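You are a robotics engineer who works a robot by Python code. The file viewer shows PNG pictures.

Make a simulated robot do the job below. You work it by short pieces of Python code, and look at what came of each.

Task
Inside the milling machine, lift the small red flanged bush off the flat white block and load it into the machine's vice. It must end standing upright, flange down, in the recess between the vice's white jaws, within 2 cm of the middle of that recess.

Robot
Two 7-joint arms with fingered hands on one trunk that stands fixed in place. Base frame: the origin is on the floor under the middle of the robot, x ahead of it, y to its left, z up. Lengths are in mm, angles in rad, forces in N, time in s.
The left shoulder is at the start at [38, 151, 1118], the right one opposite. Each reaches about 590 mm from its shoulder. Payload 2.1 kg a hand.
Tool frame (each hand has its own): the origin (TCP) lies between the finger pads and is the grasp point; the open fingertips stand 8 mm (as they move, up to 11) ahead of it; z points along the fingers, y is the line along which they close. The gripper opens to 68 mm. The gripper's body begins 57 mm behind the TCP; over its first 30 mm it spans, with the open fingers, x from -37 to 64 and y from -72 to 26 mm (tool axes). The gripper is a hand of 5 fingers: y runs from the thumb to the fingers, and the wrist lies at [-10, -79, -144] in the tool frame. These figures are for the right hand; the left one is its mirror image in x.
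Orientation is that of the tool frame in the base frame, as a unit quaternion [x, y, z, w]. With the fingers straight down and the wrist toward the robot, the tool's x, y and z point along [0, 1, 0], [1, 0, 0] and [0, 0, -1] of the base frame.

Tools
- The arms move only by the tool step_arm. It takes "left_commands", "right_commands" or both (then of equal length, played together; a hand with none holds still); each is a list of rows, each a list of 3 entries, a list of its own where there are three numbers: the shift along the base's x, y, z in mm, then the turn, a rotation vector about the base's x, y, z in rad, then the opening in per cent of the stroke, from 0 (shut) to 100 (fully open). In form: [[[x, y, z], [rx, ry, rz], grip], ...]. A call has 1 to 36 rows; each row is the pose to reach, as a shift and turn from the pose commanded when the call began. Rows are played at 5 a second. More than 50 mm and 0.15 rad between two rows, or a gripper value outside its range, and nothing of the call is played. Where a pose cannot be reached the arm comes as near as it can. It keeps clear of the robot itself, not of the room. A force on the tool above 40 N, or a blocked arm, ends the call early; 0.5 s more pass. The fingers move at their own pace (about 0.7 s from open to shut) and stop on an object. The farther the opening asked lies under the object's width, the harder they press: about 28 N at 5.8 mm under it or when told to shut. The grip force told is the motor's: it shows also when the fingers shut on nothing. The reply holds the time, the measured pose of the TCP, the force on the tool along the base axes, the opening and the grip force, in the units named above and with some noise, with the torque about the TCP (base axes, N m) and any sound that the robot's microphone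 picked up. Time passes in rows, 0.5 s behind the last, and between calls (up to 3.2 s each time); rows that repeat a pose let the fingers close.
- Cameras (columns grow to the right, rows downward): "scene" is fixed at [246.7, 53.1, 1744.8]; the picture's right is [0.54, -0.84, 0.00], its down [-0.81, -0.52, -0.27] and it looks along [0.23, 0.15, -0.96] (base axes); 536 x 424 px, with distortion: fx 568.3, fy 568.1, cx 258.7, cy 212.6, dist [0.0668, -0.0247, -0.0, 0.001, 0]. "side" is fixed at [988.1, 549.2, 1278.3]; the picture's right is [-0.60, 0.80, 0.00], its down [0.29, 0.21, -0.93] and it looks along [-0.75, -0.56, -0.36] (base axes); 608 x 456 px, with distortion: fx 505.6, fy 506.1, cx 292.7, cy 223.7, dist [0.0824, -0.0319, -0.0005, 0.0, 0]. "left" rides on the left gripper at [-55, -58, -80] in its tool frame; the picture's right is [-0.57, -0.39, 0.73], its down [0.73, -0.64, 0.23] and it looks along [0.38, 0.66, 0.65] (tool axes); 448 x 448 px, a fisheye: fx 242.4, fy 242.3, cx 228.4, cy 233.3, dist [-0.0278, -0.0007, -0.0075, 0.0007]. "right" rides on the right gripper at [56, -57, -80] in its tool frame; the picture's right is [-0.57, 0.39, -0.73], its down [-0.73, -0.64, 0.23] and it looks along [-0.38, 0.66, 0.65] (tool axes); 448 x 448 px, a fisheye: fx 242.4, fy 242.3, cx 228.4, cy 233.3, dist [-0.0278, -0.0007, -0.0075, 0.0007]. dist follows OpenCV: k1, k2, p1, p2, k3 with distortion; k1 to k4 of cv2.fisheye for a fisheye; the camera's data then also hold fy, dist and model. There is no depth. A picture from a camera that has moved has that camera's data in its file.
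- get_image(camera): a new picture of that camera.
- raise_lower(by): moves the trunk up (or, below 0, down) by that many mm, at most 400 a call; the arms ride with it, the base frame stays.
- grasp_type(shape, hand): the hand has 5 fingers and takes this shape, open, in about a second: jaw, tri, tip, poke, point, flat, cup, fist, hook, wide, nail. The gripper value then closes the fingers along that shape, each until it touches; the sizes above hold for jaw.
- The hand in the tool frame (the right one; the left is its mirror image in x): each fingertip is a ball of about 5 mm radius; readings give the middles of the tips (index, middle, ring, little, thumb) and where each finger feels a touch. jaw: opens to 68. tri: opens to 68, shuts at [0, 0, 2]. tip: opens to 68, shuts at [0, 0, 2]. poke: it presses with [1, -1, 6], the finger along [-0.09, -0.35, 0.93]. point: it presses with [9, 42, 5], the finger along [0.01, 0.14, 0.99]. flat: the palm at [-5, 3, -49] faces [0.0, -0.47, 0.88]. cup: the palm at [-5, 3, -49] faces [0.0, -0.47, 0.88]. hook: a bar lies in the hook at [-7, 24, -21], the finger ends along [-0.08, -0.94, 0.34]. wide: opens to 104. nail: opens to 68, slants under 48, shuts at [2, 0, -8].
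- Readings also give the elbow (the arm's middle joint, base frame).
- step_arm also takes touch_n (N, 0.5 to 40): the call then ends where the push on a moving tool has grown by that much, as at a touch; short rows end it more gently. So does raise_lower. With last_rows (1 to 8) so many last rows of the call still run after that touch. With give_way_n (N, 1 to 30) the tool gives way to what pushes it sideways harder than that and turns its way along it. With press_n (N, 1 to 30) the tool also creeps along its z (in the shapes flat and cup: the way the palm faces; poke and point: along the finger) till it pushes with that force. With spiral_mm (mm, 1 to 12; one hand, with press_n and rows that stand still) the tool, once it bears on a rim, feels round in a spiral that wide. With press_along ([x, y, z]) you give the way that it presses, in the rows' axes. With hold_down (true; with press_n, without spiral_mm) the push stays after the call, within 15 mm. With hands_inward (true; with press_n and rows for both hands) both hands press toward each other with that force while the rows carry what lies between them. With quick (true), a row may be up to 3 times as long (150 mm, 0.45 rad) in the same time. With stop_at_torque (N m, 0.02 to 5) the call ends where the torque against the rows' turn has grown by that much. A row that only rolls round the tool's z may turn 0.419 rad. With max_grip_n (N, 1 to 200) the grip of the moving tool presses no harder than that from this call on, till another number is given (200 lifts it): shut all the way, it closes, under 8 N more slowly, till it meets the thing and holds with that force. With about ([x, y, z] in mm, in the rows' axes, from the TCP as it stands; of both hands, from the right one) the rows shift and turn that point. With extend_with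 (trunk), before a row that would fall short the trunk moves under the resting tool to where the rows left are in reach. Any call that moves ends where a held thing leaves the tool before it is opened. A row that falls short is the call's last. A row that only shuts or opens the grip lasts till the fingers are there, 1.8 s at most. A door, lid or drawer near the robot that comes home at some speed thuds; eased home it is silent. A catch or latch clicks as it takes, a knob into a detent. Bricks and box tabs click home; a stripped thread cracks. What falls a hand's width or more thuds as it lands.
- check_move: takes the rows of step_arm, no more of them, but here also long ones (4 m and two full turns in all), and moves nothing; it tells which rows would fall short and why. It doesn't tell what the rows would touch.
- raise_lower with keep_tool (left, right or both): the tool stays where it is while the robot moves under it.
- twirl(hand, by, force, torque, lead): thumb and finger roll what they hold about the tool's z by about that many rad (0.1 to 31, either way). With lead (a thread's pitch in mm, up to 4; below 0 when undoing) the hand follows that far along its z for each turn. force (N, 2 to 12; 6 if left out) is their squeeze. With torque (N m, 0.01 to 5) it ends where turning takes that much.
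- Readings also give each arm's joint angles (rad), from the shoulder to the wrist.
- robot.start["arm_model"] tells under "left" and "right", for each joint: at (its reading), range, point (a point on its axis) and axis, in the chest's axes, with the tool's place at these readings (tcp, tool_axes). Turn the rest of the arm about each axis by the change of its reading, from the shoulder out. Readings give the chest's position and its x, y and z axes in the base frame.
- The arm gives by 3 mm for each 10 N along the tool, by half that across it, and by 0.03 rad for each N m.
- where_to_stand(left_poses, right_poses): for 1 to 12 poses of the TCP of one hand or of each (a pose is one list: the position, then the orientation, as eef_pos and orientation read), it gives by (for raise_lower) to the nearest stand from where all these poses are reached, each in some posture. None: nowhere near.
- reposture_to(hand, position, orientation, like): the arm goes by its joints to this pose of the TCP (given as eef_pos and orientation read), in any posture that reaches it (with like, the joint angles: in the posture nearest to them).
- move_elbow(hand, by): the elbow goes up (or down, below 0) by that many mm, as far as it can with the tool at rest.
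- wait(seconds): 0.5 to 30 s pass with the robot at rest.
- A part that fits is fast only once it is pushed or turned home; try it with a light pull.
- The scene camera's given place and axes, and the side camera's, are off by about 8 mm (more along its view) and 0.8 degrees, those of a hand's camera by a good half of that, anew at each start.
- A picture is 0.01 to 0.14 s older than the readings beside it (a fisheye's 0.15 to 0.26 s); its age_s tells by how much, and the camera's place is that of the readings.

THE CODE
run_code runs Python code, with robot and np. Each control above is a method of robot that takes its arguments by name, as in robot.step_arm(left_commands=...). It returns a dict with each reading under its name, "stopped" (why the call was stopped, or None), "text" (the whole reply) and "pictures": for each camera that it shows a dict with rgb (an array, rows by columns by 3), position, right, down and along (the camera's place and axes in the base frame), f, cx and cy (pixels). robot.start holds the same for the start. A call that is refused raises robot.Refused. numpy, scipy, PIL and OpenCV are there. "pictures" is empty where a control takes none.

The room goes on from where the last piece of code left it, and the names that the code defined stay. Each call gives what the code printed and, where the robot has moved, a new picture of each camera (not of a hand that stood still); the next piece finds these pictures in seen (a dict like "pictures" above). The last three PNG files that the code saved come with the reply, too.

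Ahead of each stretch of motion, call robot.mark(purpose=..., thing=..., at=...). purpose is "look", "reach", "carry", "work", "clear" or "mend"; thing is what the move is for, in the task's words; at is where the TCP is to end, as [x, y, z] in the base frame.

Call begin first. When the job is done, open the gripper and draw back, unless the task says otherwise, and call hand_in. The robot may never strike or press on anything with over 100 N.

Request:
begin()

```text
The code runs in /workdir/runs/start0.
time: 0.0
left_eef_pos: [275.3, 253.1, 1214.2]
left_orientation: [0.707, 0.707, -0.001, -0.001]
left_contact_force: [1.0, -0.4, 0.1]
left_wrist_torque: [-0.02, -0.04, -0.02]
left_opening: 67.9
left_finger_force: 0.0
left_shape: jaw
left_fingertips: [[-4.3, 38.7, 2.0], [6.8, 39.1, 3.5], [17.8, 39.1, 0.9], [28.1, 36.7, -11.1], [0.2, -39.3, 1.3]]
left_joint angles: [0.283, 2.145, 0.513, 1.768, 2.073, -1.471, 0.442]
left_elbow: [34.0, 327.3, 1248.4]
right_eef_pos: [415.8, -13.6, 1240.8]
right_orientation: [0.707, 0.707, -0.001, -0.001]
right_contact_force: [-0.1, 0.3, 0.0]
right_wrist_torque: [0.0, 0.0, 0.03]
right_opening: 67.7
right_finger_force: 0.0
right_shape: jaw
right_fingertips: [[3.9, 38.6, 2.0], [-7.0, 38.7, 3.1], [-18.2, 38.9, 0.4], [-28.4, 37.7, -12.4], [-0.2, -39.1, 0.6]]
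right_joint angles: [2.337, -0.031, -1.386, 0.578, -1.703, 1.703, -2.538]
right_elbow: [203.8, -119.5, 1261.9]
trunk travel left (down, up): [-359.0, 545.0]
chest position: [21.6, 2.7, 1120.3]
chest axes: [[0.9965, -0.0003, -0.0832], [0.0002, 1.0, -0.0017], [0.0832, 0.0017, 0.9965]]
at 0 s; pictures: scene, right, left, side
```

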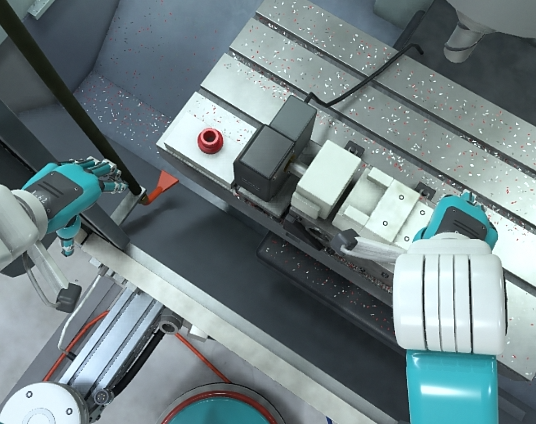

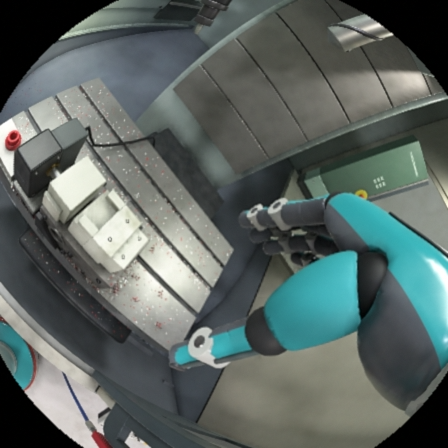

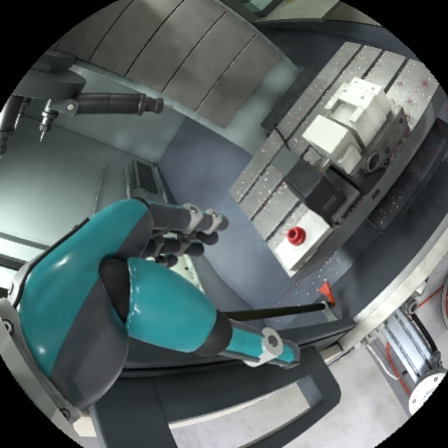

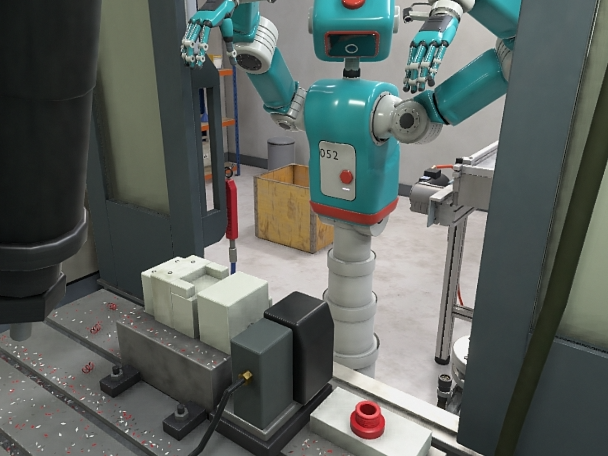

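```python
import cv2, os
from PIL import Image
print(os.getcwd())
S=robot.start
print(S.keys())
P=S['pictures']
for k,v in P.items():
    print(k,{a:(b if a!='rgb' else b.shape) for a,b in v.items()})
def crop(img,x0,y0,x1,y1,s,name):
    c=img[y0:y1,x0:x1]
    c=cv2.resize(c,None,fx=s,fy=s,interpolation=cv2.INTER_CUBIC)
    Image.fromarray(c).save(name)
crop(P['scene']['rgb'],140,60,480,300,4,'a.png')
crop(P['side']['rgb'],100,230,460,456,4,'b.png')
crop(P['left']['rgb'],240,50,440,290,5,'c.png')
print(S['arm_model'])
```

```text
/workdir/runs/start0
dict_keys(['stopped', 'text', 'time', 'left_eef_pos', 'left_orientation', 'left_contact_force', 'left_wrist_torque', 'left_opening', 'left_finger_force', 'left_shape', 'left_fingertips', 'left_joint angles', 'left_elbow', 'right_eef_pos', 'right_orientation', 'right_contact_force', 'right_wrist_torque', 'right_opening', 'right_finger_force', 'right_shape', 'right_fingertips', 'right_joint angles', 'right_elbow', 'trunk travel left (down, up)', 'chest position', 'chest axes', 'pictures', 'arm_model'])
scene {'position': array([ 246.7,   53.1, 1744.8]), 'right': array([ 0.5383, -0.8427,  0.    ]), 'down': array([-0.8109, -0.518 , -0.2724]), 'along': array([ 0.2295,  0.1466, -0.9622]), 'f': 568.3, 'cx': 258.7, 'cy': 212.6, 'fy': 568.1, 'dist': array([ 0.0668, -0.0247, -0.    ,  0.001 ,  0.    ]), 'model': 'radial', 'age_s': 0.104, 'rgb': (424, 536, 3)}
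right {'position': array([ 359. ,   40.3, 1319.6]), 'right': array([ 0.3885, -0.5656,  0.7274]), 'down': array([-0.641 , -0.733 , -0.2276]), 'along': array([ 0.6619, -0.3778, -0.6474]), 'f': 242.4, 'cx': 228.4, 'cy': 233.3, 'fy': 242.3, 'dist': array([-0.0278, -0.0007, -0.0075,  0.0007]), 'model': 'fisheye', 'age_s': 0.187, 'rgb': (448, 448, 3)}
left {'position': array([ 216.7,  198.2, 1294.2]), 'right': array([-0.3874, -0.5658, -0.7278]), 'down': array([-0.6395,  0.7336, -0.23  ]), 'along': array([ 0.6641,  0.3764, -0.646 ]), 'f': 242.4, 'cx': 228.4, 'cy': 233.3, 'fy': 242.3, 'dist': array([-0.0278, -0.0007, -0.0075,  0.0007]), 'model': 'fisheye', 'age_s': 0.198, 'rgb': (448, 448, 3)}
side {'position': array([ 988.1,  549.2, 1278.3]), 'right': array([-0.5954,  0.8034,  0.    ]), 'down': array([ 0.2883,  0.2137, -0.9334]), 'along': array([-0.7499, -0.5557, -0.3589]), 'f': 505.6, 'cx': 292.7, 'cy': 223.7, 'fy': 506.1, 'dist': array([ 0.0824, -0.0319, -0.0005,  0.    ,  0.    ]), 'model': 'radial', 'age_s': 0.112, 'rgb': (456, 608, 3)}
{'left': {'at': [0.28257, 2.14518, 0.51365, 1.76767, 2.0738, -1.47201, 0.44192], 'range': [[-1.15192, 2.96706], [-0.40143, 2.56563], [-2.56563, 2.56563], [0.03491, 2.51327], [-2.86234, 2.86234], [-2.00713, 2.00713], [-3.00197, 3.00197]], 'point': [[16.0, 89.7, 0.2], [15.9, 148.9, 0.3], [5.9, 203.9, 34.5], [0.7, 325.3, 130.7], [47.8, 317.3, 180.8], [148.6, 258.8, 253.0], [185.4, 258.9, 212.1]], 'axis': [[0.0001, -1.0, -0.0017], [0.9593, -0.0003, 0.2823], [0.1535, -0.8386, -0.5227], [0.6777, 0.4743, -0.5619], [-0.7353, 0.4268, -0.5265], [-0.318, -0.9033, -0.2881], [-0.6681, -0.0021, 0.7441]], 'slides': [False, False, False, False, False, False, False], 'tcp': [239.9, 249.2, 116.5], 'tool_axes': [[-0.0002, 1.0, 0.0026], [0.9963, 0.0, 0.0858], [0.0858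, 0.0026, -0.9963]]}, 'right': {'at': [2.337, -0.03107, -1.38579, 0.57718, -1.70327, 1.70362, -2.53753], 'range': [[-1.15192, 2.96706], [-0.40143, 2.56563], [-2.56563, 2.56563], [0.03491, 2.51327], [-2.86234, 2.86234], [-2.00713, 2.00713], [-3.00197, 3.00197]], 'point': [[16.0, -93.6, -0.2], [16.0, -152.8, -0.3], [63.0, -150.8, 45.3], [168.9, -121.3, 154.5], [215.6, -105.6, 203.3], [286.8, -28.7, 291.7], [323.5, -28.6, 250.7]], 'axis': [[0.0001, -1.0, -0.0017], [0.6959, 0.0013, -0.7181], [0.7177, 0.03, 0.6957], [-0.6799, -0.1852, 0.7095], [0.5196, 0.5611, 0.6444], [-0.4231, 0.8242, -0.3765], [0.6669, 0.0021, -0.7451]], 'slides': [False, False, False, False, False, False, False], 'tcp': [377.9, -18.4, 155.0], 'tool_axes': [[0.0002, 1.0, 0.0029], [0.9964, -0.0004, 0.0842], [0.0842, 0.0029, -0.9964]]}}
at 0 s; pictures: a.png, b.png, c.png
```

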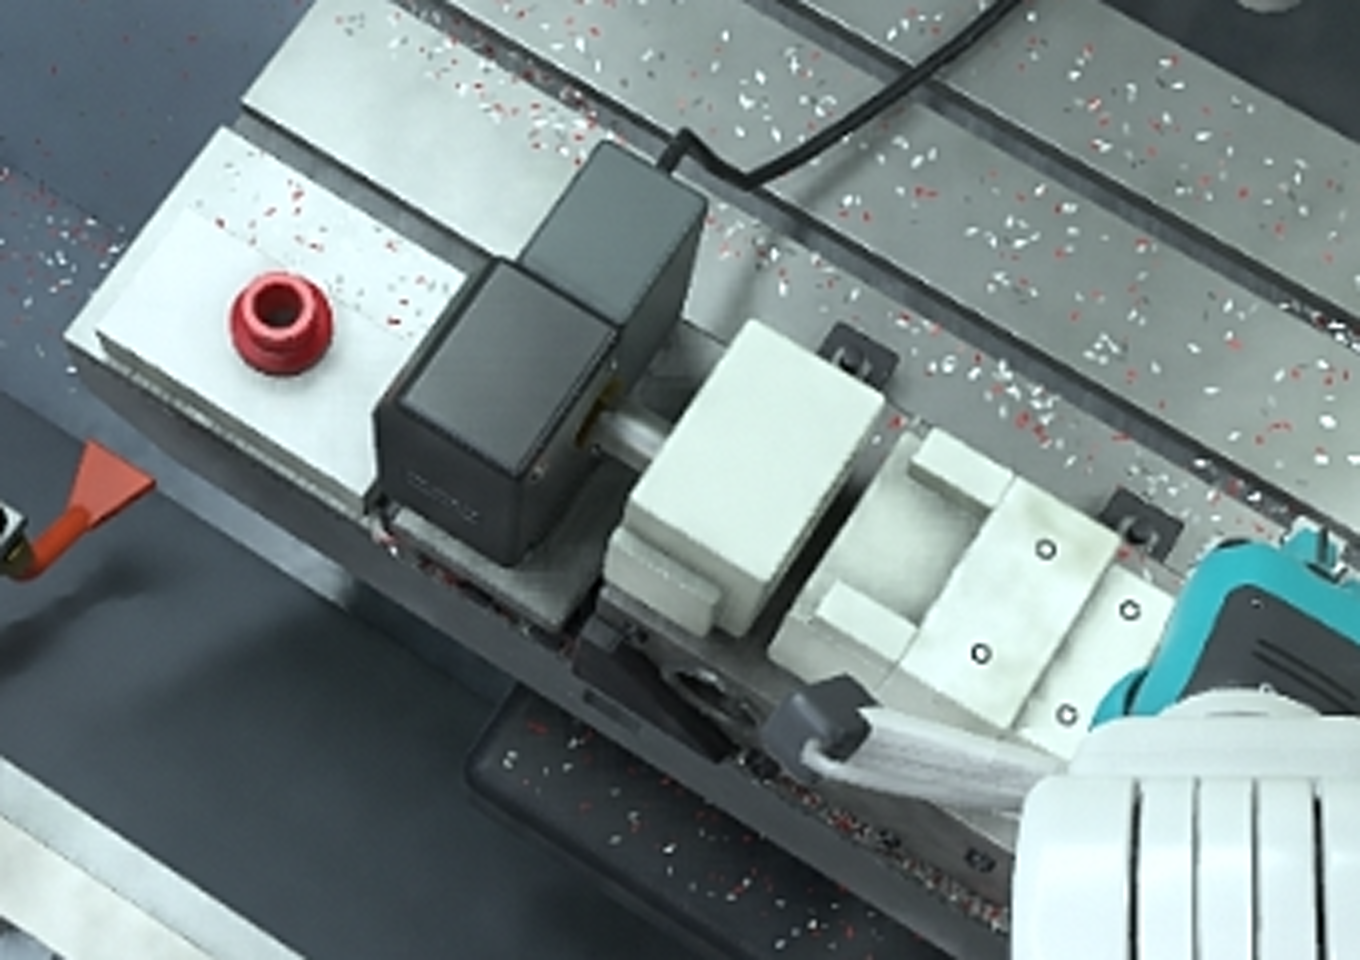

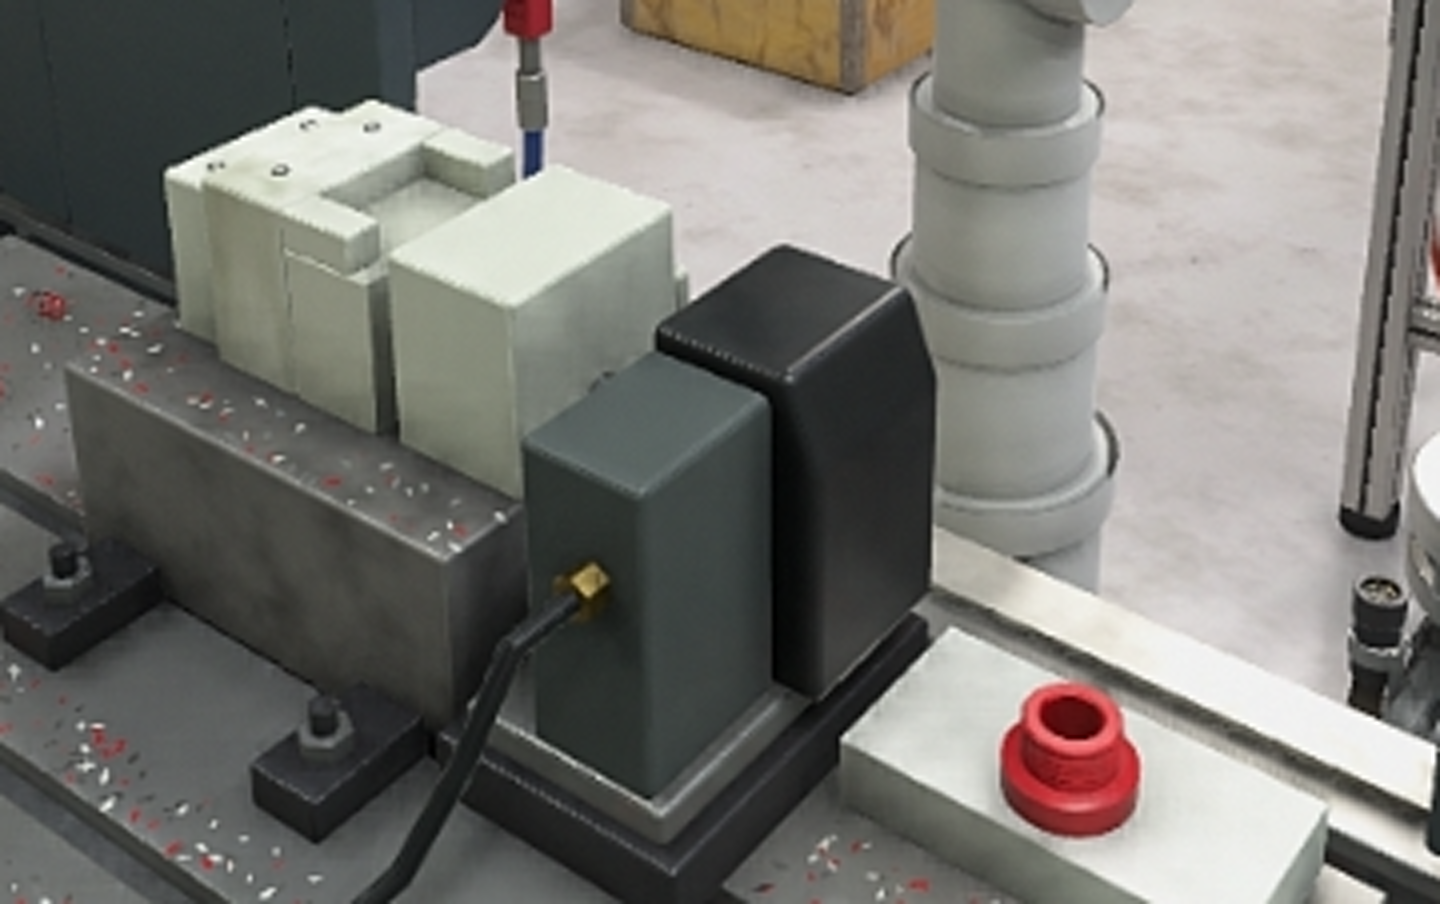

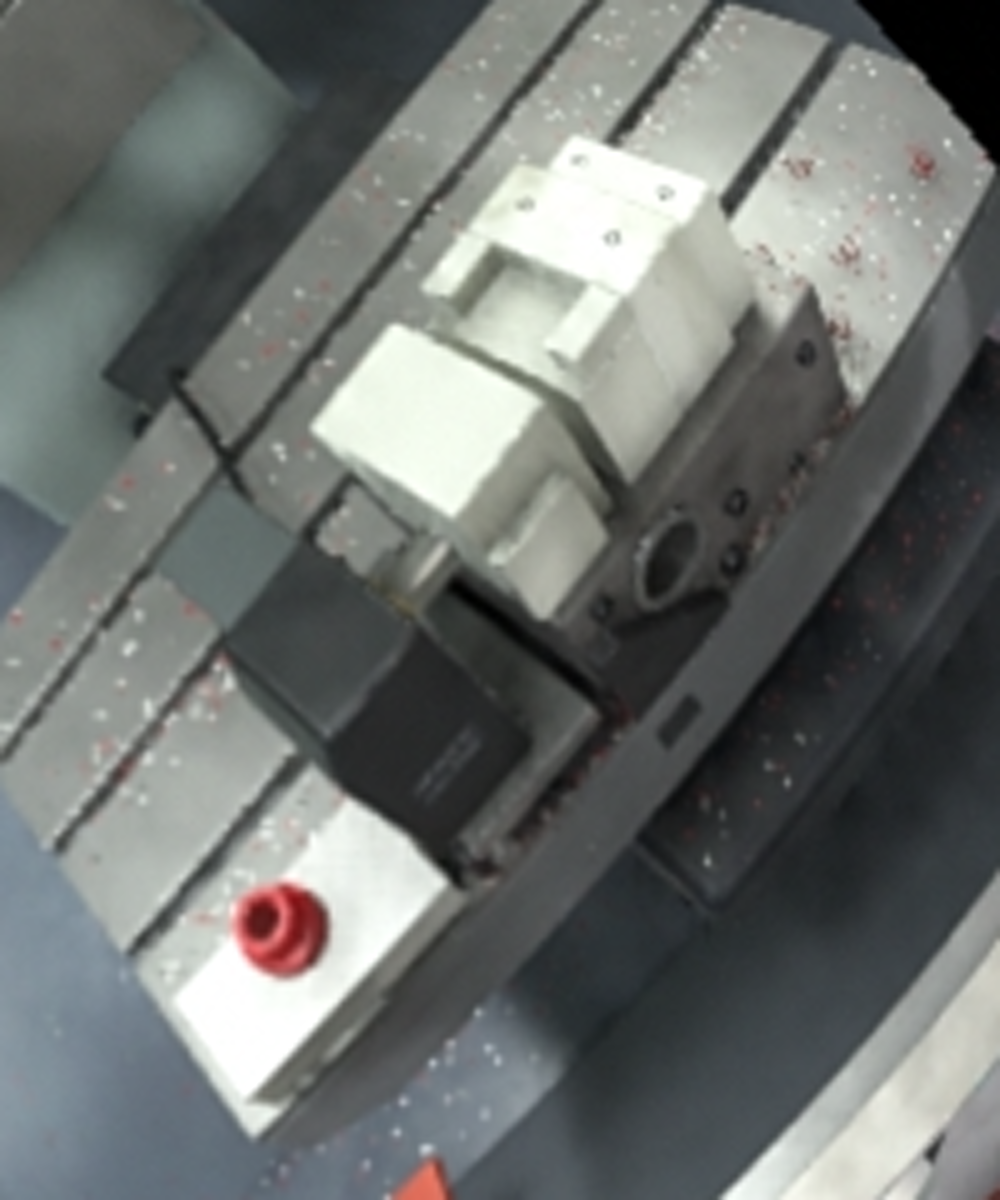

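```python
def ray(cam,u,v):
    K=np.array([[cam['f'],0,cam['cx']],[0,cam['fy'],cam['cy']],[0,0,1]])
    p=np.array([[[u,v]]],float)
    if cam['model']=='fisheye':
        x=(u-cam['cx'])/cam['f']; y=(v-cam['cy'])/cam['fy']
        td=np.hypot(x,y); th=td; k=cam['dist']
        for i in range(30):
            th=td/(1+k[0]*th**2+k[1]*th**4+k[2]*th**6+k[3]*th**8)
        d=np.array([np.sin(th)*x/td,np.sin(th)*y/td,np.cos(th)])
    else:
        n=cv2.undistortPoints(p,K,cam['dist'])[0,0]
        d=np.array([n[0],n[1],1.])
    R=np.array([cam['right'],cam['down'],cam['along']]).T
    d=R@d
    return np.array(cam['position'],float),d/np.linalg.norm(d)
def proj(cam,X):
    R=np.array([cam['right'],cam['down'],cam['along']])
    c=R@(np.array(X,float)-cam['position'])
    k=cam['dist']
    if cam['model']=='fisheye':
        r=np.hypot(c[0],c[1]); th=np.arctan2(r,c[2])
        td=th*(1+k[0]*th**2+k[1]*th**4+k[2]*th**6+k[3]*th**8)
        x=td*c[0]/r;y=td*c[1]/r
    else:
        a=c[0]/c[2];b=c[1]/c[2];r2=a*a+b*b
        q=1+k[0]*r2+k[1]*r2*r2+k[4]*r2**3
        x=a*q+2*k[2]*a*b+k[3]*(r2+2*a*a); y=b*q+k[2]*(r2+2*b*b)+2*k[3]*a*b
    return np.array([cam['f']*x+cam['cx'],cam['fy']*y+cam['cy']])
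def tri(rs):
    A=np.zeros((3,3));b=np.zeros(3)
    for o,d in rs:
        M=np.eye(3)-np.outer(d,d);A+=M;b+=M@o
    X=np.linalg.solve(A,b)
    return X,[np.linalg.norm(np.cross(X-o,d)) for o,d in rs]
def atz(cam,u,v,z):
    o,d=ray(cam,u,v);return o+d*(z-o[2])/d[2]
def avg(camn,n=6):
    ims=[]
    for i in range(n):
        r=robot.get_image(camera=camn); c=r['pictures'][camn]; ims.append(c['rgb'].astype(float))
    c=dict(c); c['rgb']=np.clip(np.mean(ims,0),0,255).astype(np.uint8)
    return c
A0={k:avg(k) for k in ['scene','side','left','right']}
def crop(img,x0,y0,x1,y1,s,name,grid=10,gamma=1.0,pts=None):
    c=img[y0:y1,x0:x1]
    c=cv2.resize(c,None,fx=s,fy=s,interpolation=cv2.INTER_CUBIC)
    c=(255*(c/255.)**gamma).astype(np.uint8).copy()
    for x in range((x0//grid+1)*grid,x1,grid):
        X=int((x-x0+.5)*s); cv2.line(c,(X,0),(X,8),(255,255,0),1); cv2.putText(c,str(x),(X-12,20),0,0.4,(255,255,0),1)
    for y in range((y0//grid+1)*grid,y1,grid):
        Y=int((y-y0+.5)*s); cv2.line(c,(0,Y),(8,Y),(255,255,0),1); cv2.putText(c,str(y),(10,Y+4),0,0.4,(255,255,0),1)
    if pts is not None:
        for p in pts:
            cv2.circle(c,(int((p[0]-x0+.5)*s),int((p[1]-y0+.5)*s)),2,(0,0,255),-1)
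    Image.fromarray(c).save(name)
crop(A0['scene']['rgb'],280,130,440,260,8,'a.png',gamma=2)
crop(A0['side']['rgb'],130,240,290,350,8,'b.png',gamma=1.5)
crop(A0['right']['rgb'],0,110,160,290,7,'c.png',gamma=1.5)
```

```text
at 0 s; pictures: a.png, b.png, c.png
```

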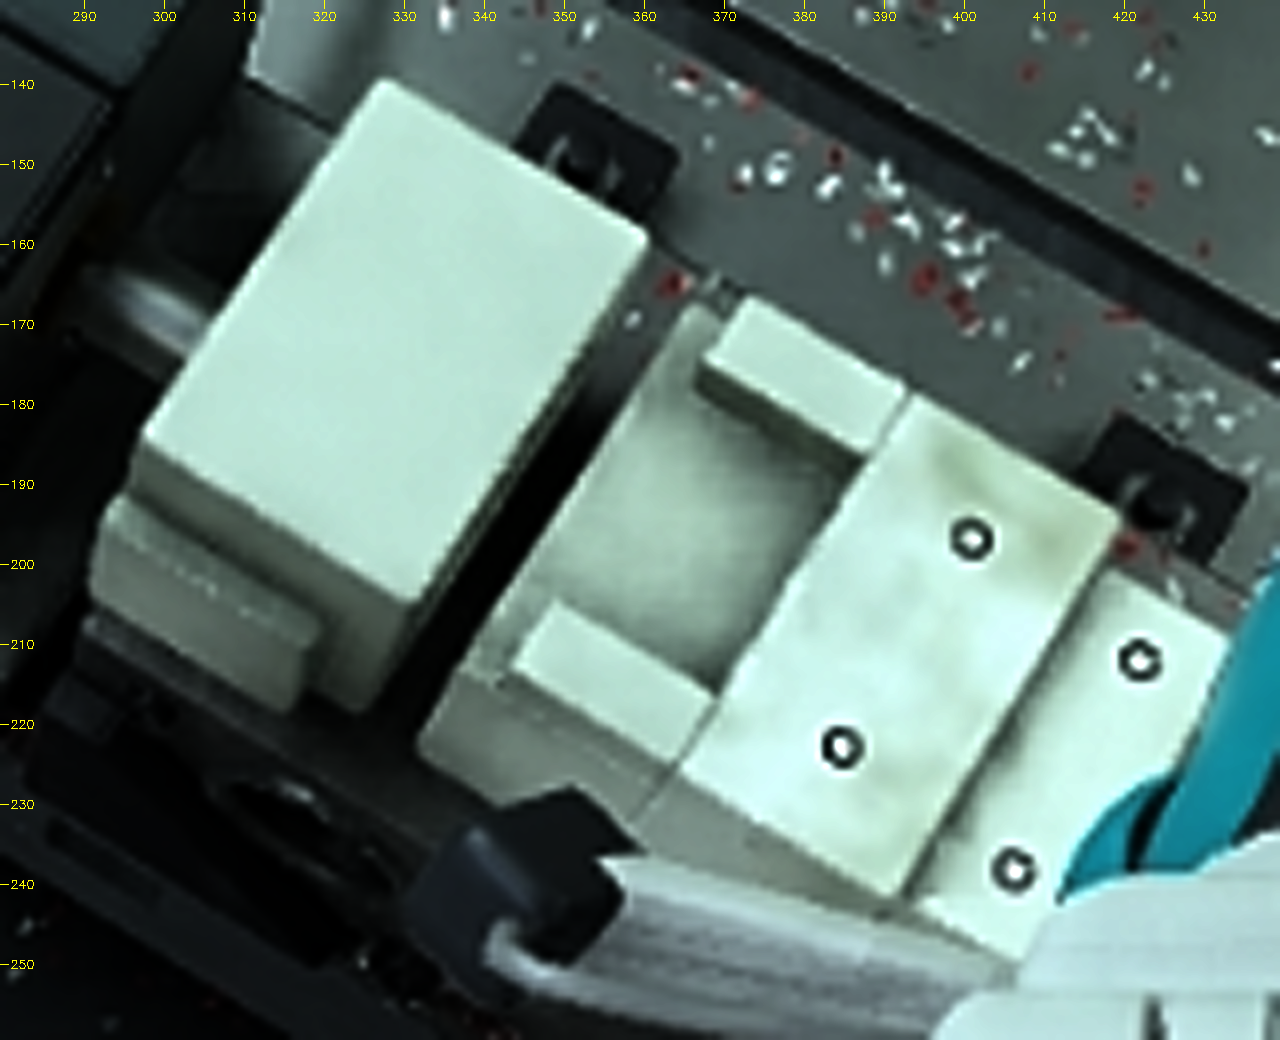

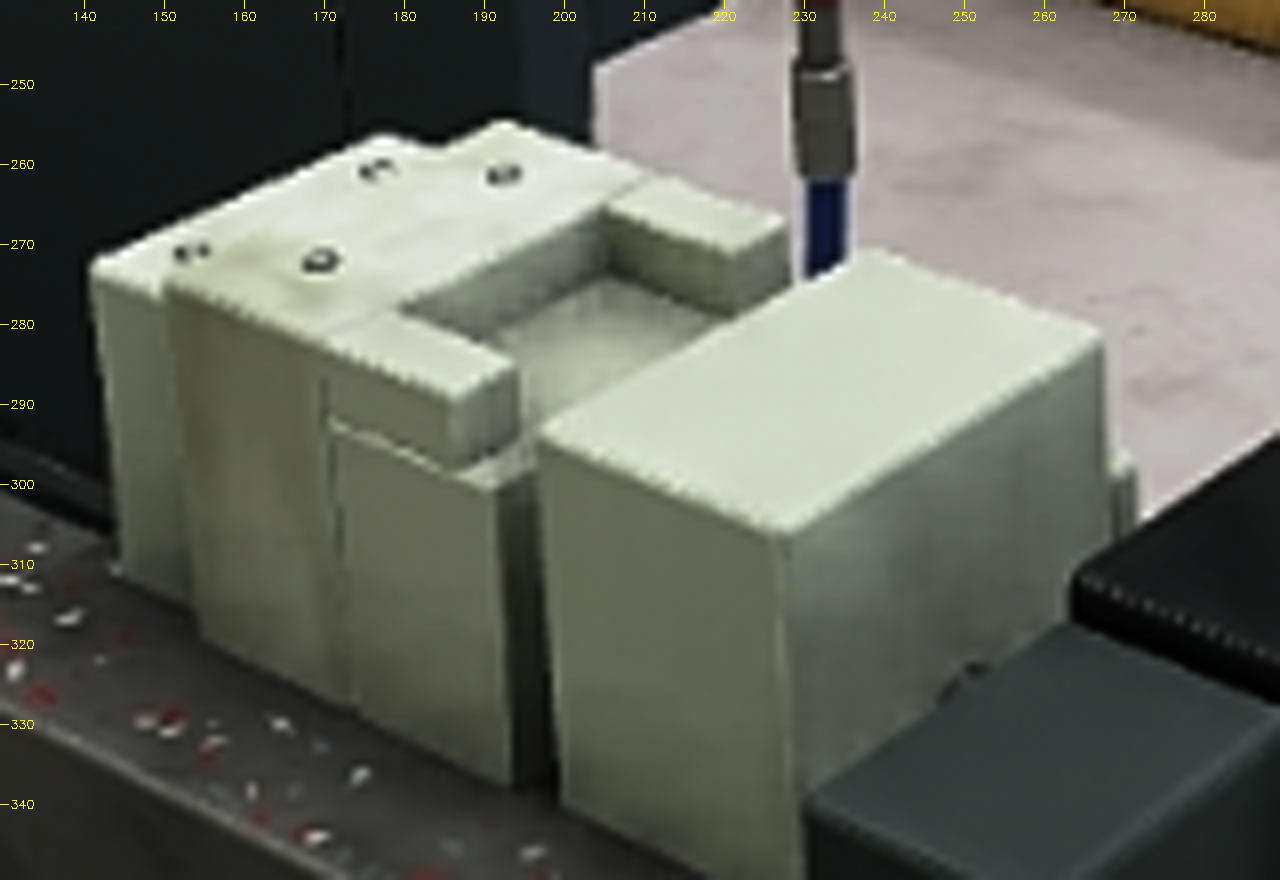

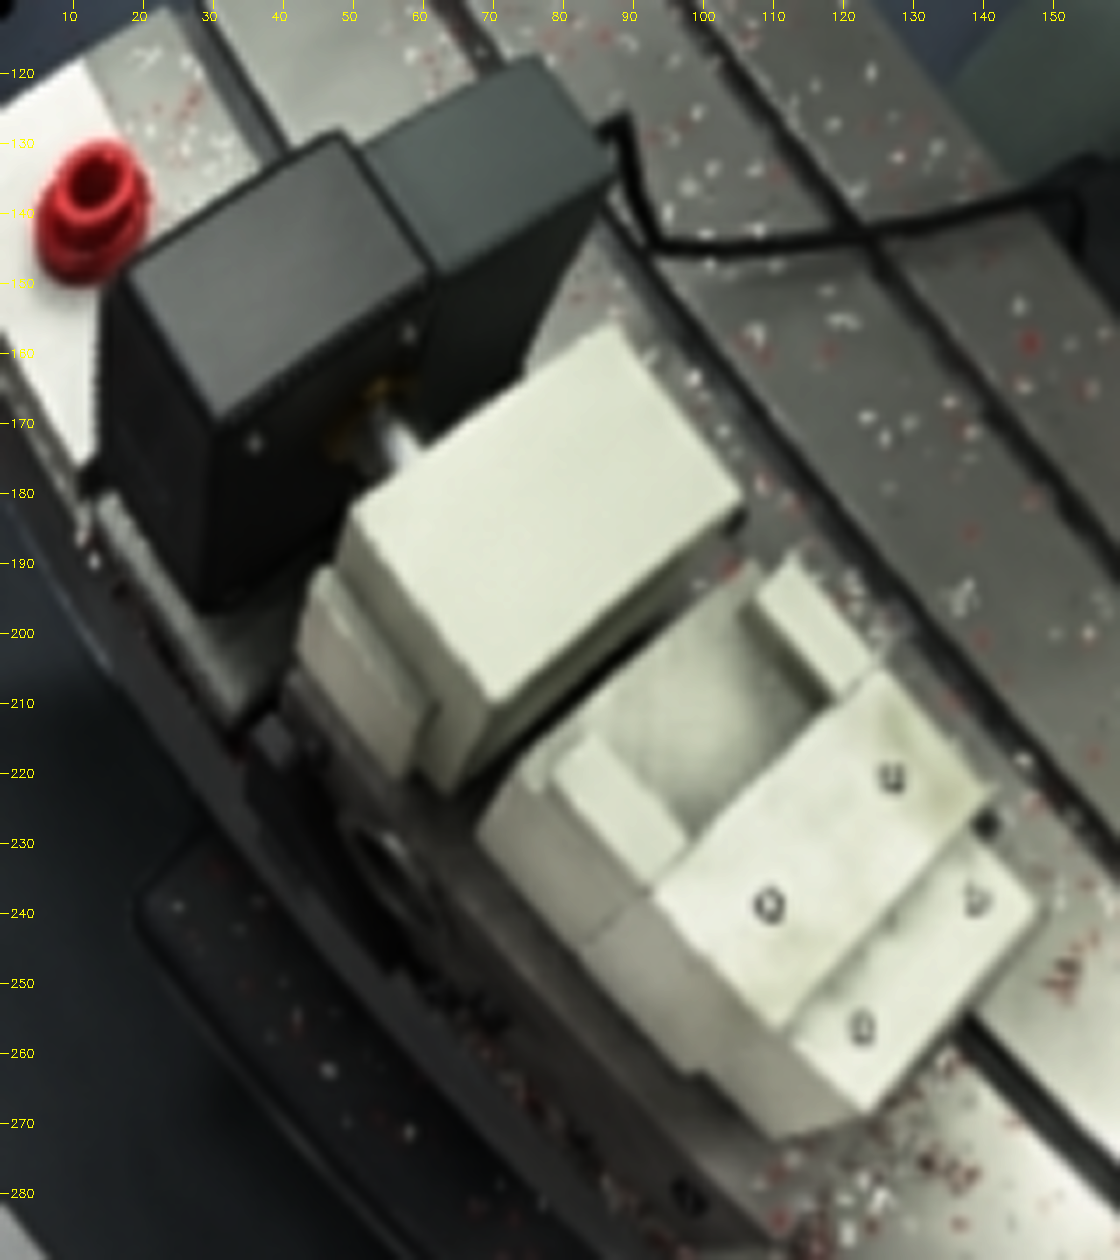

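```python
crop(A0['scene']['rgb'],150,80,270,200,9,'a.png',gamma=1.5)
crop(A0['side']['rgb'],295,370,455,456,8,'b.png',gamma=1.2)
crop(A0['left']['rgb'],265,65,405,285,6,'c.png',gamma=1.8)
```

```text
at 0 s; pictures: a.png, b.png, c.png
```

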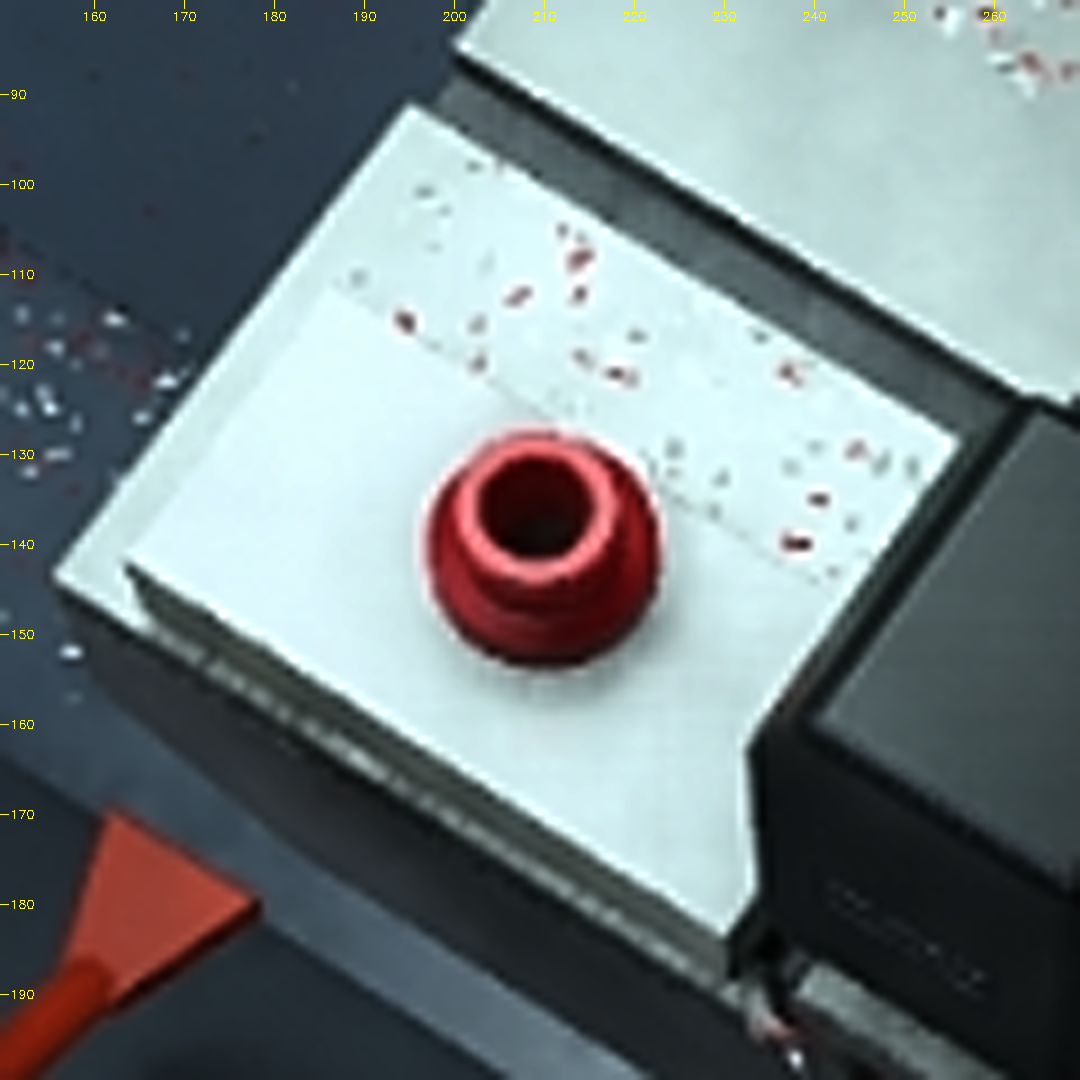

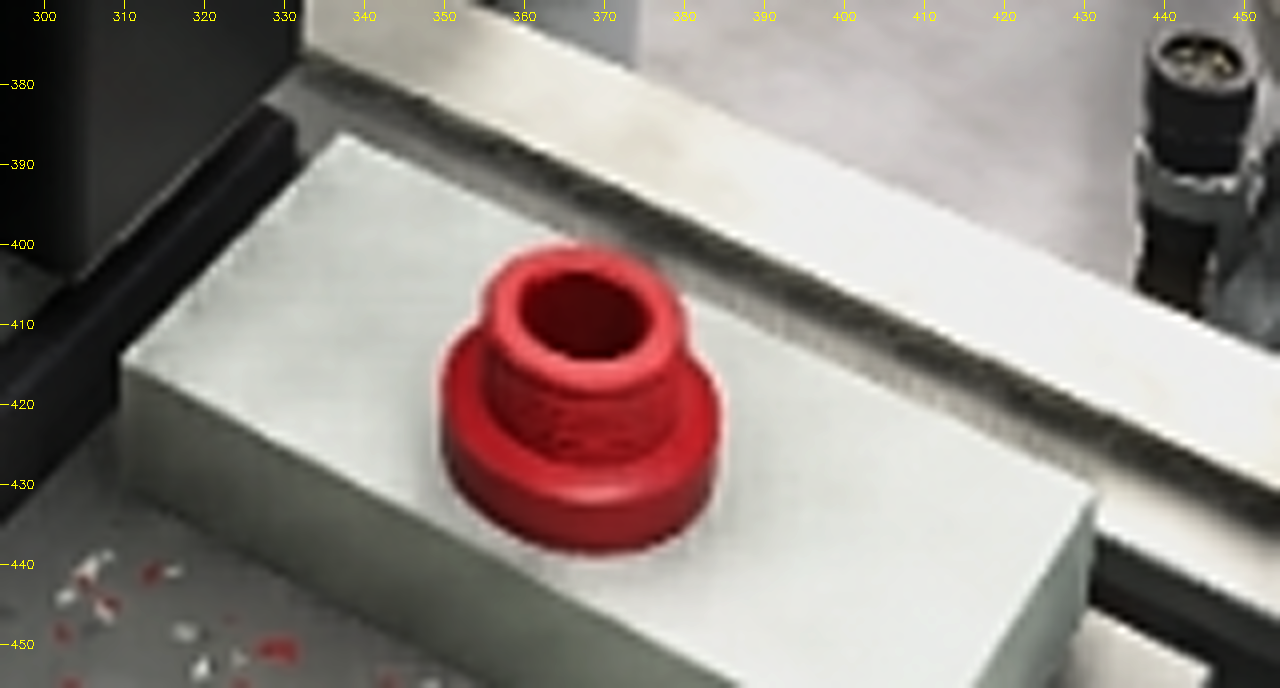

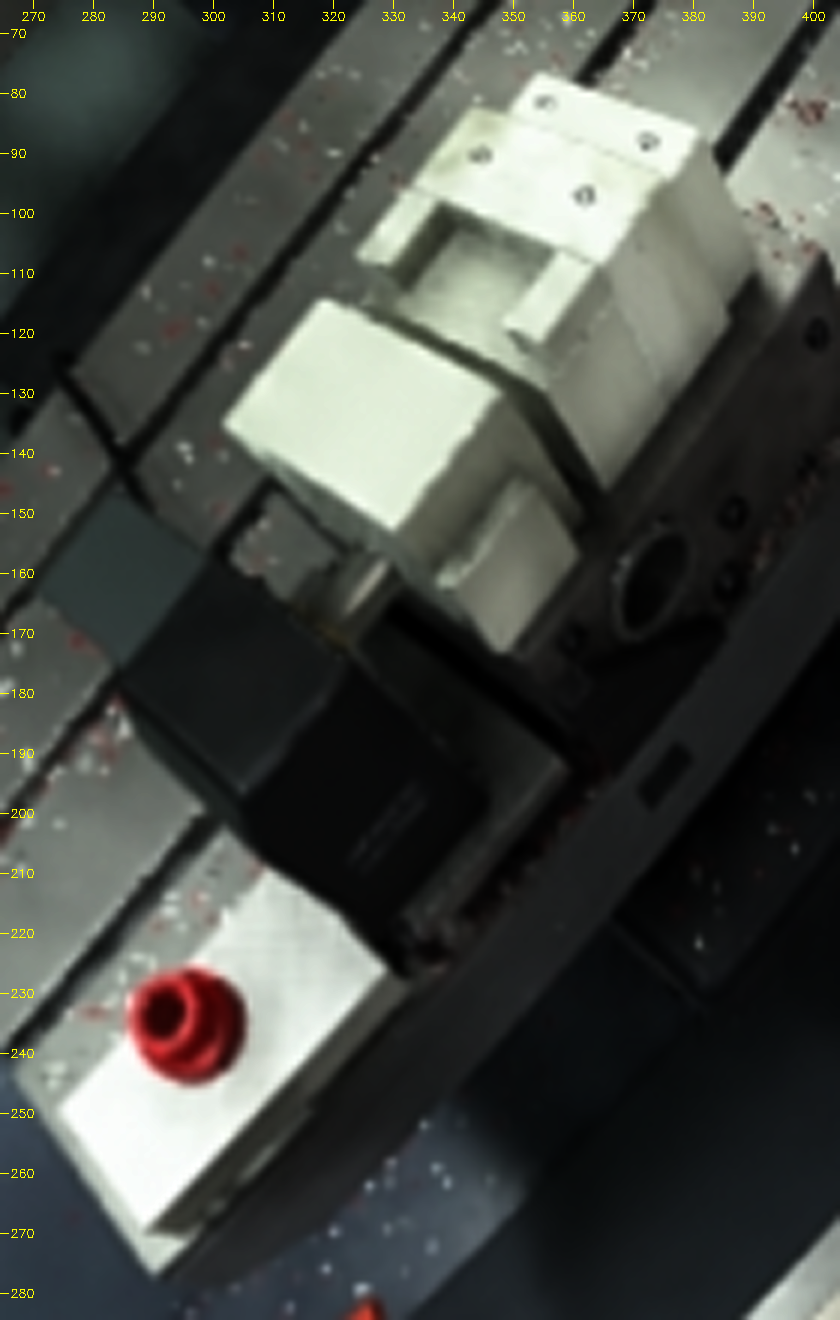

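```python
from scipy.optimize import least_squares
from scipy.spatial.transform import Rotation as Rot
def cv_(d,x0,y0,s): return {k:(x0+v[0]/s-.5,y0+v[1]/s-.5) for k,v in d.items()}
obs={}
obs['scene']=cv_(dict(s1=(972,539),s2=(842,747),s3=(1140,661),s4=(1013,870),mA=(383,76),mB=(651,236),mC=(411,604),mD=(141,432),fi=(701,360),fb=(866,455),ni=(555,597),nb=(718,695),fo=(748,293),no=(511,665)),280,130,8)
obs['scene'].update(cv_(dict(bush=(536,506),bfp=(328,287),bnp=(124,562),bnm=(727,935),tc=(53,573)),150,80,9))
obs['side']=cv_(dict(s1=(320,260),s2=(504,174),s3=(191,252),s4=(377,170),mA=(783,533),mB=(537,432),mC=(872,248),mD=(1104,333),fi=(518,361),fb=(400,308),ni=(733,252),nb=(605,206),fo=(456,398),no=(787,218)),130,240,8)
obs['side'].update(cv_(dict(bush=(586,315),bnm=(343,132),bnp=(1095,490),tc=(1212,668)),295,370,8))
obs['right']=cv_(dict(s1=(891,777),s2=(769,905),s3=(977,901),s4=(862,1027),mA=(612,322),mB=(745,495),mC=(495,704),mD=(351,510),fi=(754,597),fb=(835,697),ni=(590,732),nb=(692,840),fo=(793,560),no=(551,772),bush=(93,181),bfp=(85,55)),0,110,7)
obs['left']=cv_(dict(s1=(481,154),s2=(585,194),s3=(545,102),s4=(649,141),mA=(221,425),mB=(323,297),mC=(503,391),mD=(394,531),fi=(385,267),fb=(437,200),ni=(503,325),nb=(563,251),fo=(355,255),no=(533,341),bush=(163,1013),bfp=(58,1110),bnp=(146,1232),bnm=(388,968),tc=(152,1277)),265,65,6)
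names=sorted({n for o in obs.values() for n in o})
X0={}
for n in names:
    X,e=tri([ray(A0[c],*obs[c][n]) for c in obs if n in obs[c]]);X0[n]=X
    print(n,X.round(1),np.round(e,1))
cams=list(obs)
def adj(cam,p):
    c=dict(cam);R=Rot.from_rotvec(p[3:]).as_matrix()
    c['position']=cam['position']+p[:3]
    for k in ['right','down','along']: c[k]=R@cam[k]
    return c
sig={'scene':(5,.008),'side':(5,.008),'left':(3,.006),'right':(3,.006)}
def res(p):
    r=[];X=p[24:].reshape(-1,3)
    for i,c in enumerate(cams):
        q=p[6*i:6*i+6];cc=adj(A0[c],q)
        r+=list(q[:3]/sig[c][0])+list(q[3:]/sig[c][1])
        for n,uv in obs[c].items(): r+=list((proj(cc,X[names.index(n)])-uv)/0.4)
    return np.array(r)
p0=np.r_[np.zeros(24),np.array([X0[n] for n in names]).ravel()]
sol=least_squares(res,p0,loss='soft_l1',x_scale='jac')
print(sol.x[:24].reshape(4,6).round(4), np.sqrt(np.mean(sol.fun**2)), np.abs(sol.fun).max())
XB={n:sol.x[24:].reshape(-1,3)[i] for i,n in enumerate(names)}
for n in names: print(n,XB[n].round(1))
C0={c:adj(A0[c],sol.x[6*i:6*i+6]) for i,c in enumerate(cams)}
```

```text
bfp [554.5 402.  803.5] [8.8 4.6 8.6]
bnm [481.9 255.4 811.6] [10.5  3.2  9.1]
bnp [482.5 394.9 812.9] [11.5  6.4  8.3]
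bush [524.5 326.7 840.3] [11.5  5.   6.   7.6]
fb [565.3  31.7 948.7] [8.  3.5 1.6 8.6]
fi [566.1  64.6 948.1] [8.6 2.2 1.8 8.7]
fo [581.6  64.8 947.8] [8.4 2.8 1.9 8.9]
mA [582.9 144.  948.2] [8.  1.1 2.9 8. ]
mB [582.   85.3 947.9] [8.3 2.5 2.  9.3]
mC [496.6  85.6 947.8] [8.9 1.1 2.6 8.6]
mD [497.8 143.6 948.1] [9.6 1.5 3.9 8.8]
nb [511.7  30.5 947. ] [8.7 1.9 1.5 9.6]
ni [511.7  65.  947.2] [8.6 1.4 3.6 8.6]
no [497.   65.  948.3] [8.  1.3 2.9 7.6]
s1 [561.6   7.4 949.5] [7.8 3.  1.3 8.9]
s2 [515.2   7.2 948.9] [8.2 2.2 1.6 8.9]
s3 [561.3 -30.3 940.3] [8.  3.4 0.3 8.6]
s4 [515.  -30.1 939.4] [8.  2.5 0.9 8.8]
tc [479.2 414.5 787.8] [12.   6.6  8.6]
[[-6.25860e+00  7.17900e-01 -1.09280e+01 -1.25000e-02  2.40000e-03
   5.90000e-03]
 [ 1.87900e+00  1.52220e+00  1.42525e+01  1.20000e-03  1.20000e-03
  -5.60000e-03]
 [-8.72900e-01 -1.84820e+00 -7.86600e-01 -2.00000e-04  4.30000e-03
  -3.20000e-03]
 [ 1.91010e+00  8.23000e-01  7.19000e-01 -2.00000e-04  1.90000e-03
   6.00000e-03]] 0.5991793688982472 2.850497297091798
bfp [540.  388.7 820. ]
bnm [472.4 251.2 816.9]
bnp [472.4 389.9 816. ]
bush [516.1 321.8 844.3]
fb [556.5  30.1 955.9]
fi [557.1  62.4 955.3]
fo [572.4  62.6 954.8]
mA [572.9 140.3 954.8]
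mB [572.6  82.9 954.8]
mC [488.2  83.3 955.9]
mD [489.  140.2 955.9]
nb [503.8  29.4 955.2]
ni [503.5  62.8 955.2]
no [488.6  62.9 956.4]
s1 [553.1   6.3 956.9]
s2 [507.3   6.3 956.9]
s3 [553.1 -30.9 947.8]
s4 [507.4 -30.5 947.5]
tc [469.3 409.8 790.2]
at 0 s; pictures: none, as the robot has not moved
```

```python
def quat(yaw=0,pitch=0):
    R0=Rot.from_matrix(np.array([[0,1,0],[1,0,0],[0,0,-1]]).T)
    return (Rot.from_euler('z',yaw)*Rot.from_euler('y',-pitch)*R0)
for yaw in [0,0.3,0.6,-0.3]:
  for pitch in [0,0.25,0.5]:
    q=list(quat(yaw,pitch).as_quat())
    r=robot.where_to_stand(left_poses=[[516,322,838]+q,[516,322,1000]+q,[530,56,1010]+q,[530,56,962]+q])
    print(yaw,pitch,r['text'])
def big(img,s,name,gamma=0.7): crop(img,0,0,img.shape[1],img.shape[0],s,name,grid=50,gamma=gamma)
big(A0['scene']['rgb'],2.5,'a.png');big(A0['side']['rgb'],2.5,'b.png');big(A0['left']['rgb'],3,'c.png')
```

```text
0 0 by: None
0 0.25 by: None
0 0.5 by: -100.0
0.3 0 by: None
0.3 0.25 by: None
0.3 0.5 by: -100.0
0.6 0 by: None
0.6 0.25 by: None
0.6 0.5 by: None
-0.3 0 by: None
-0.3 0.25 by: None
-0.3 0.5 by: None
at 0 s; pictures: scene, side, a.png, b.png, c.png
```

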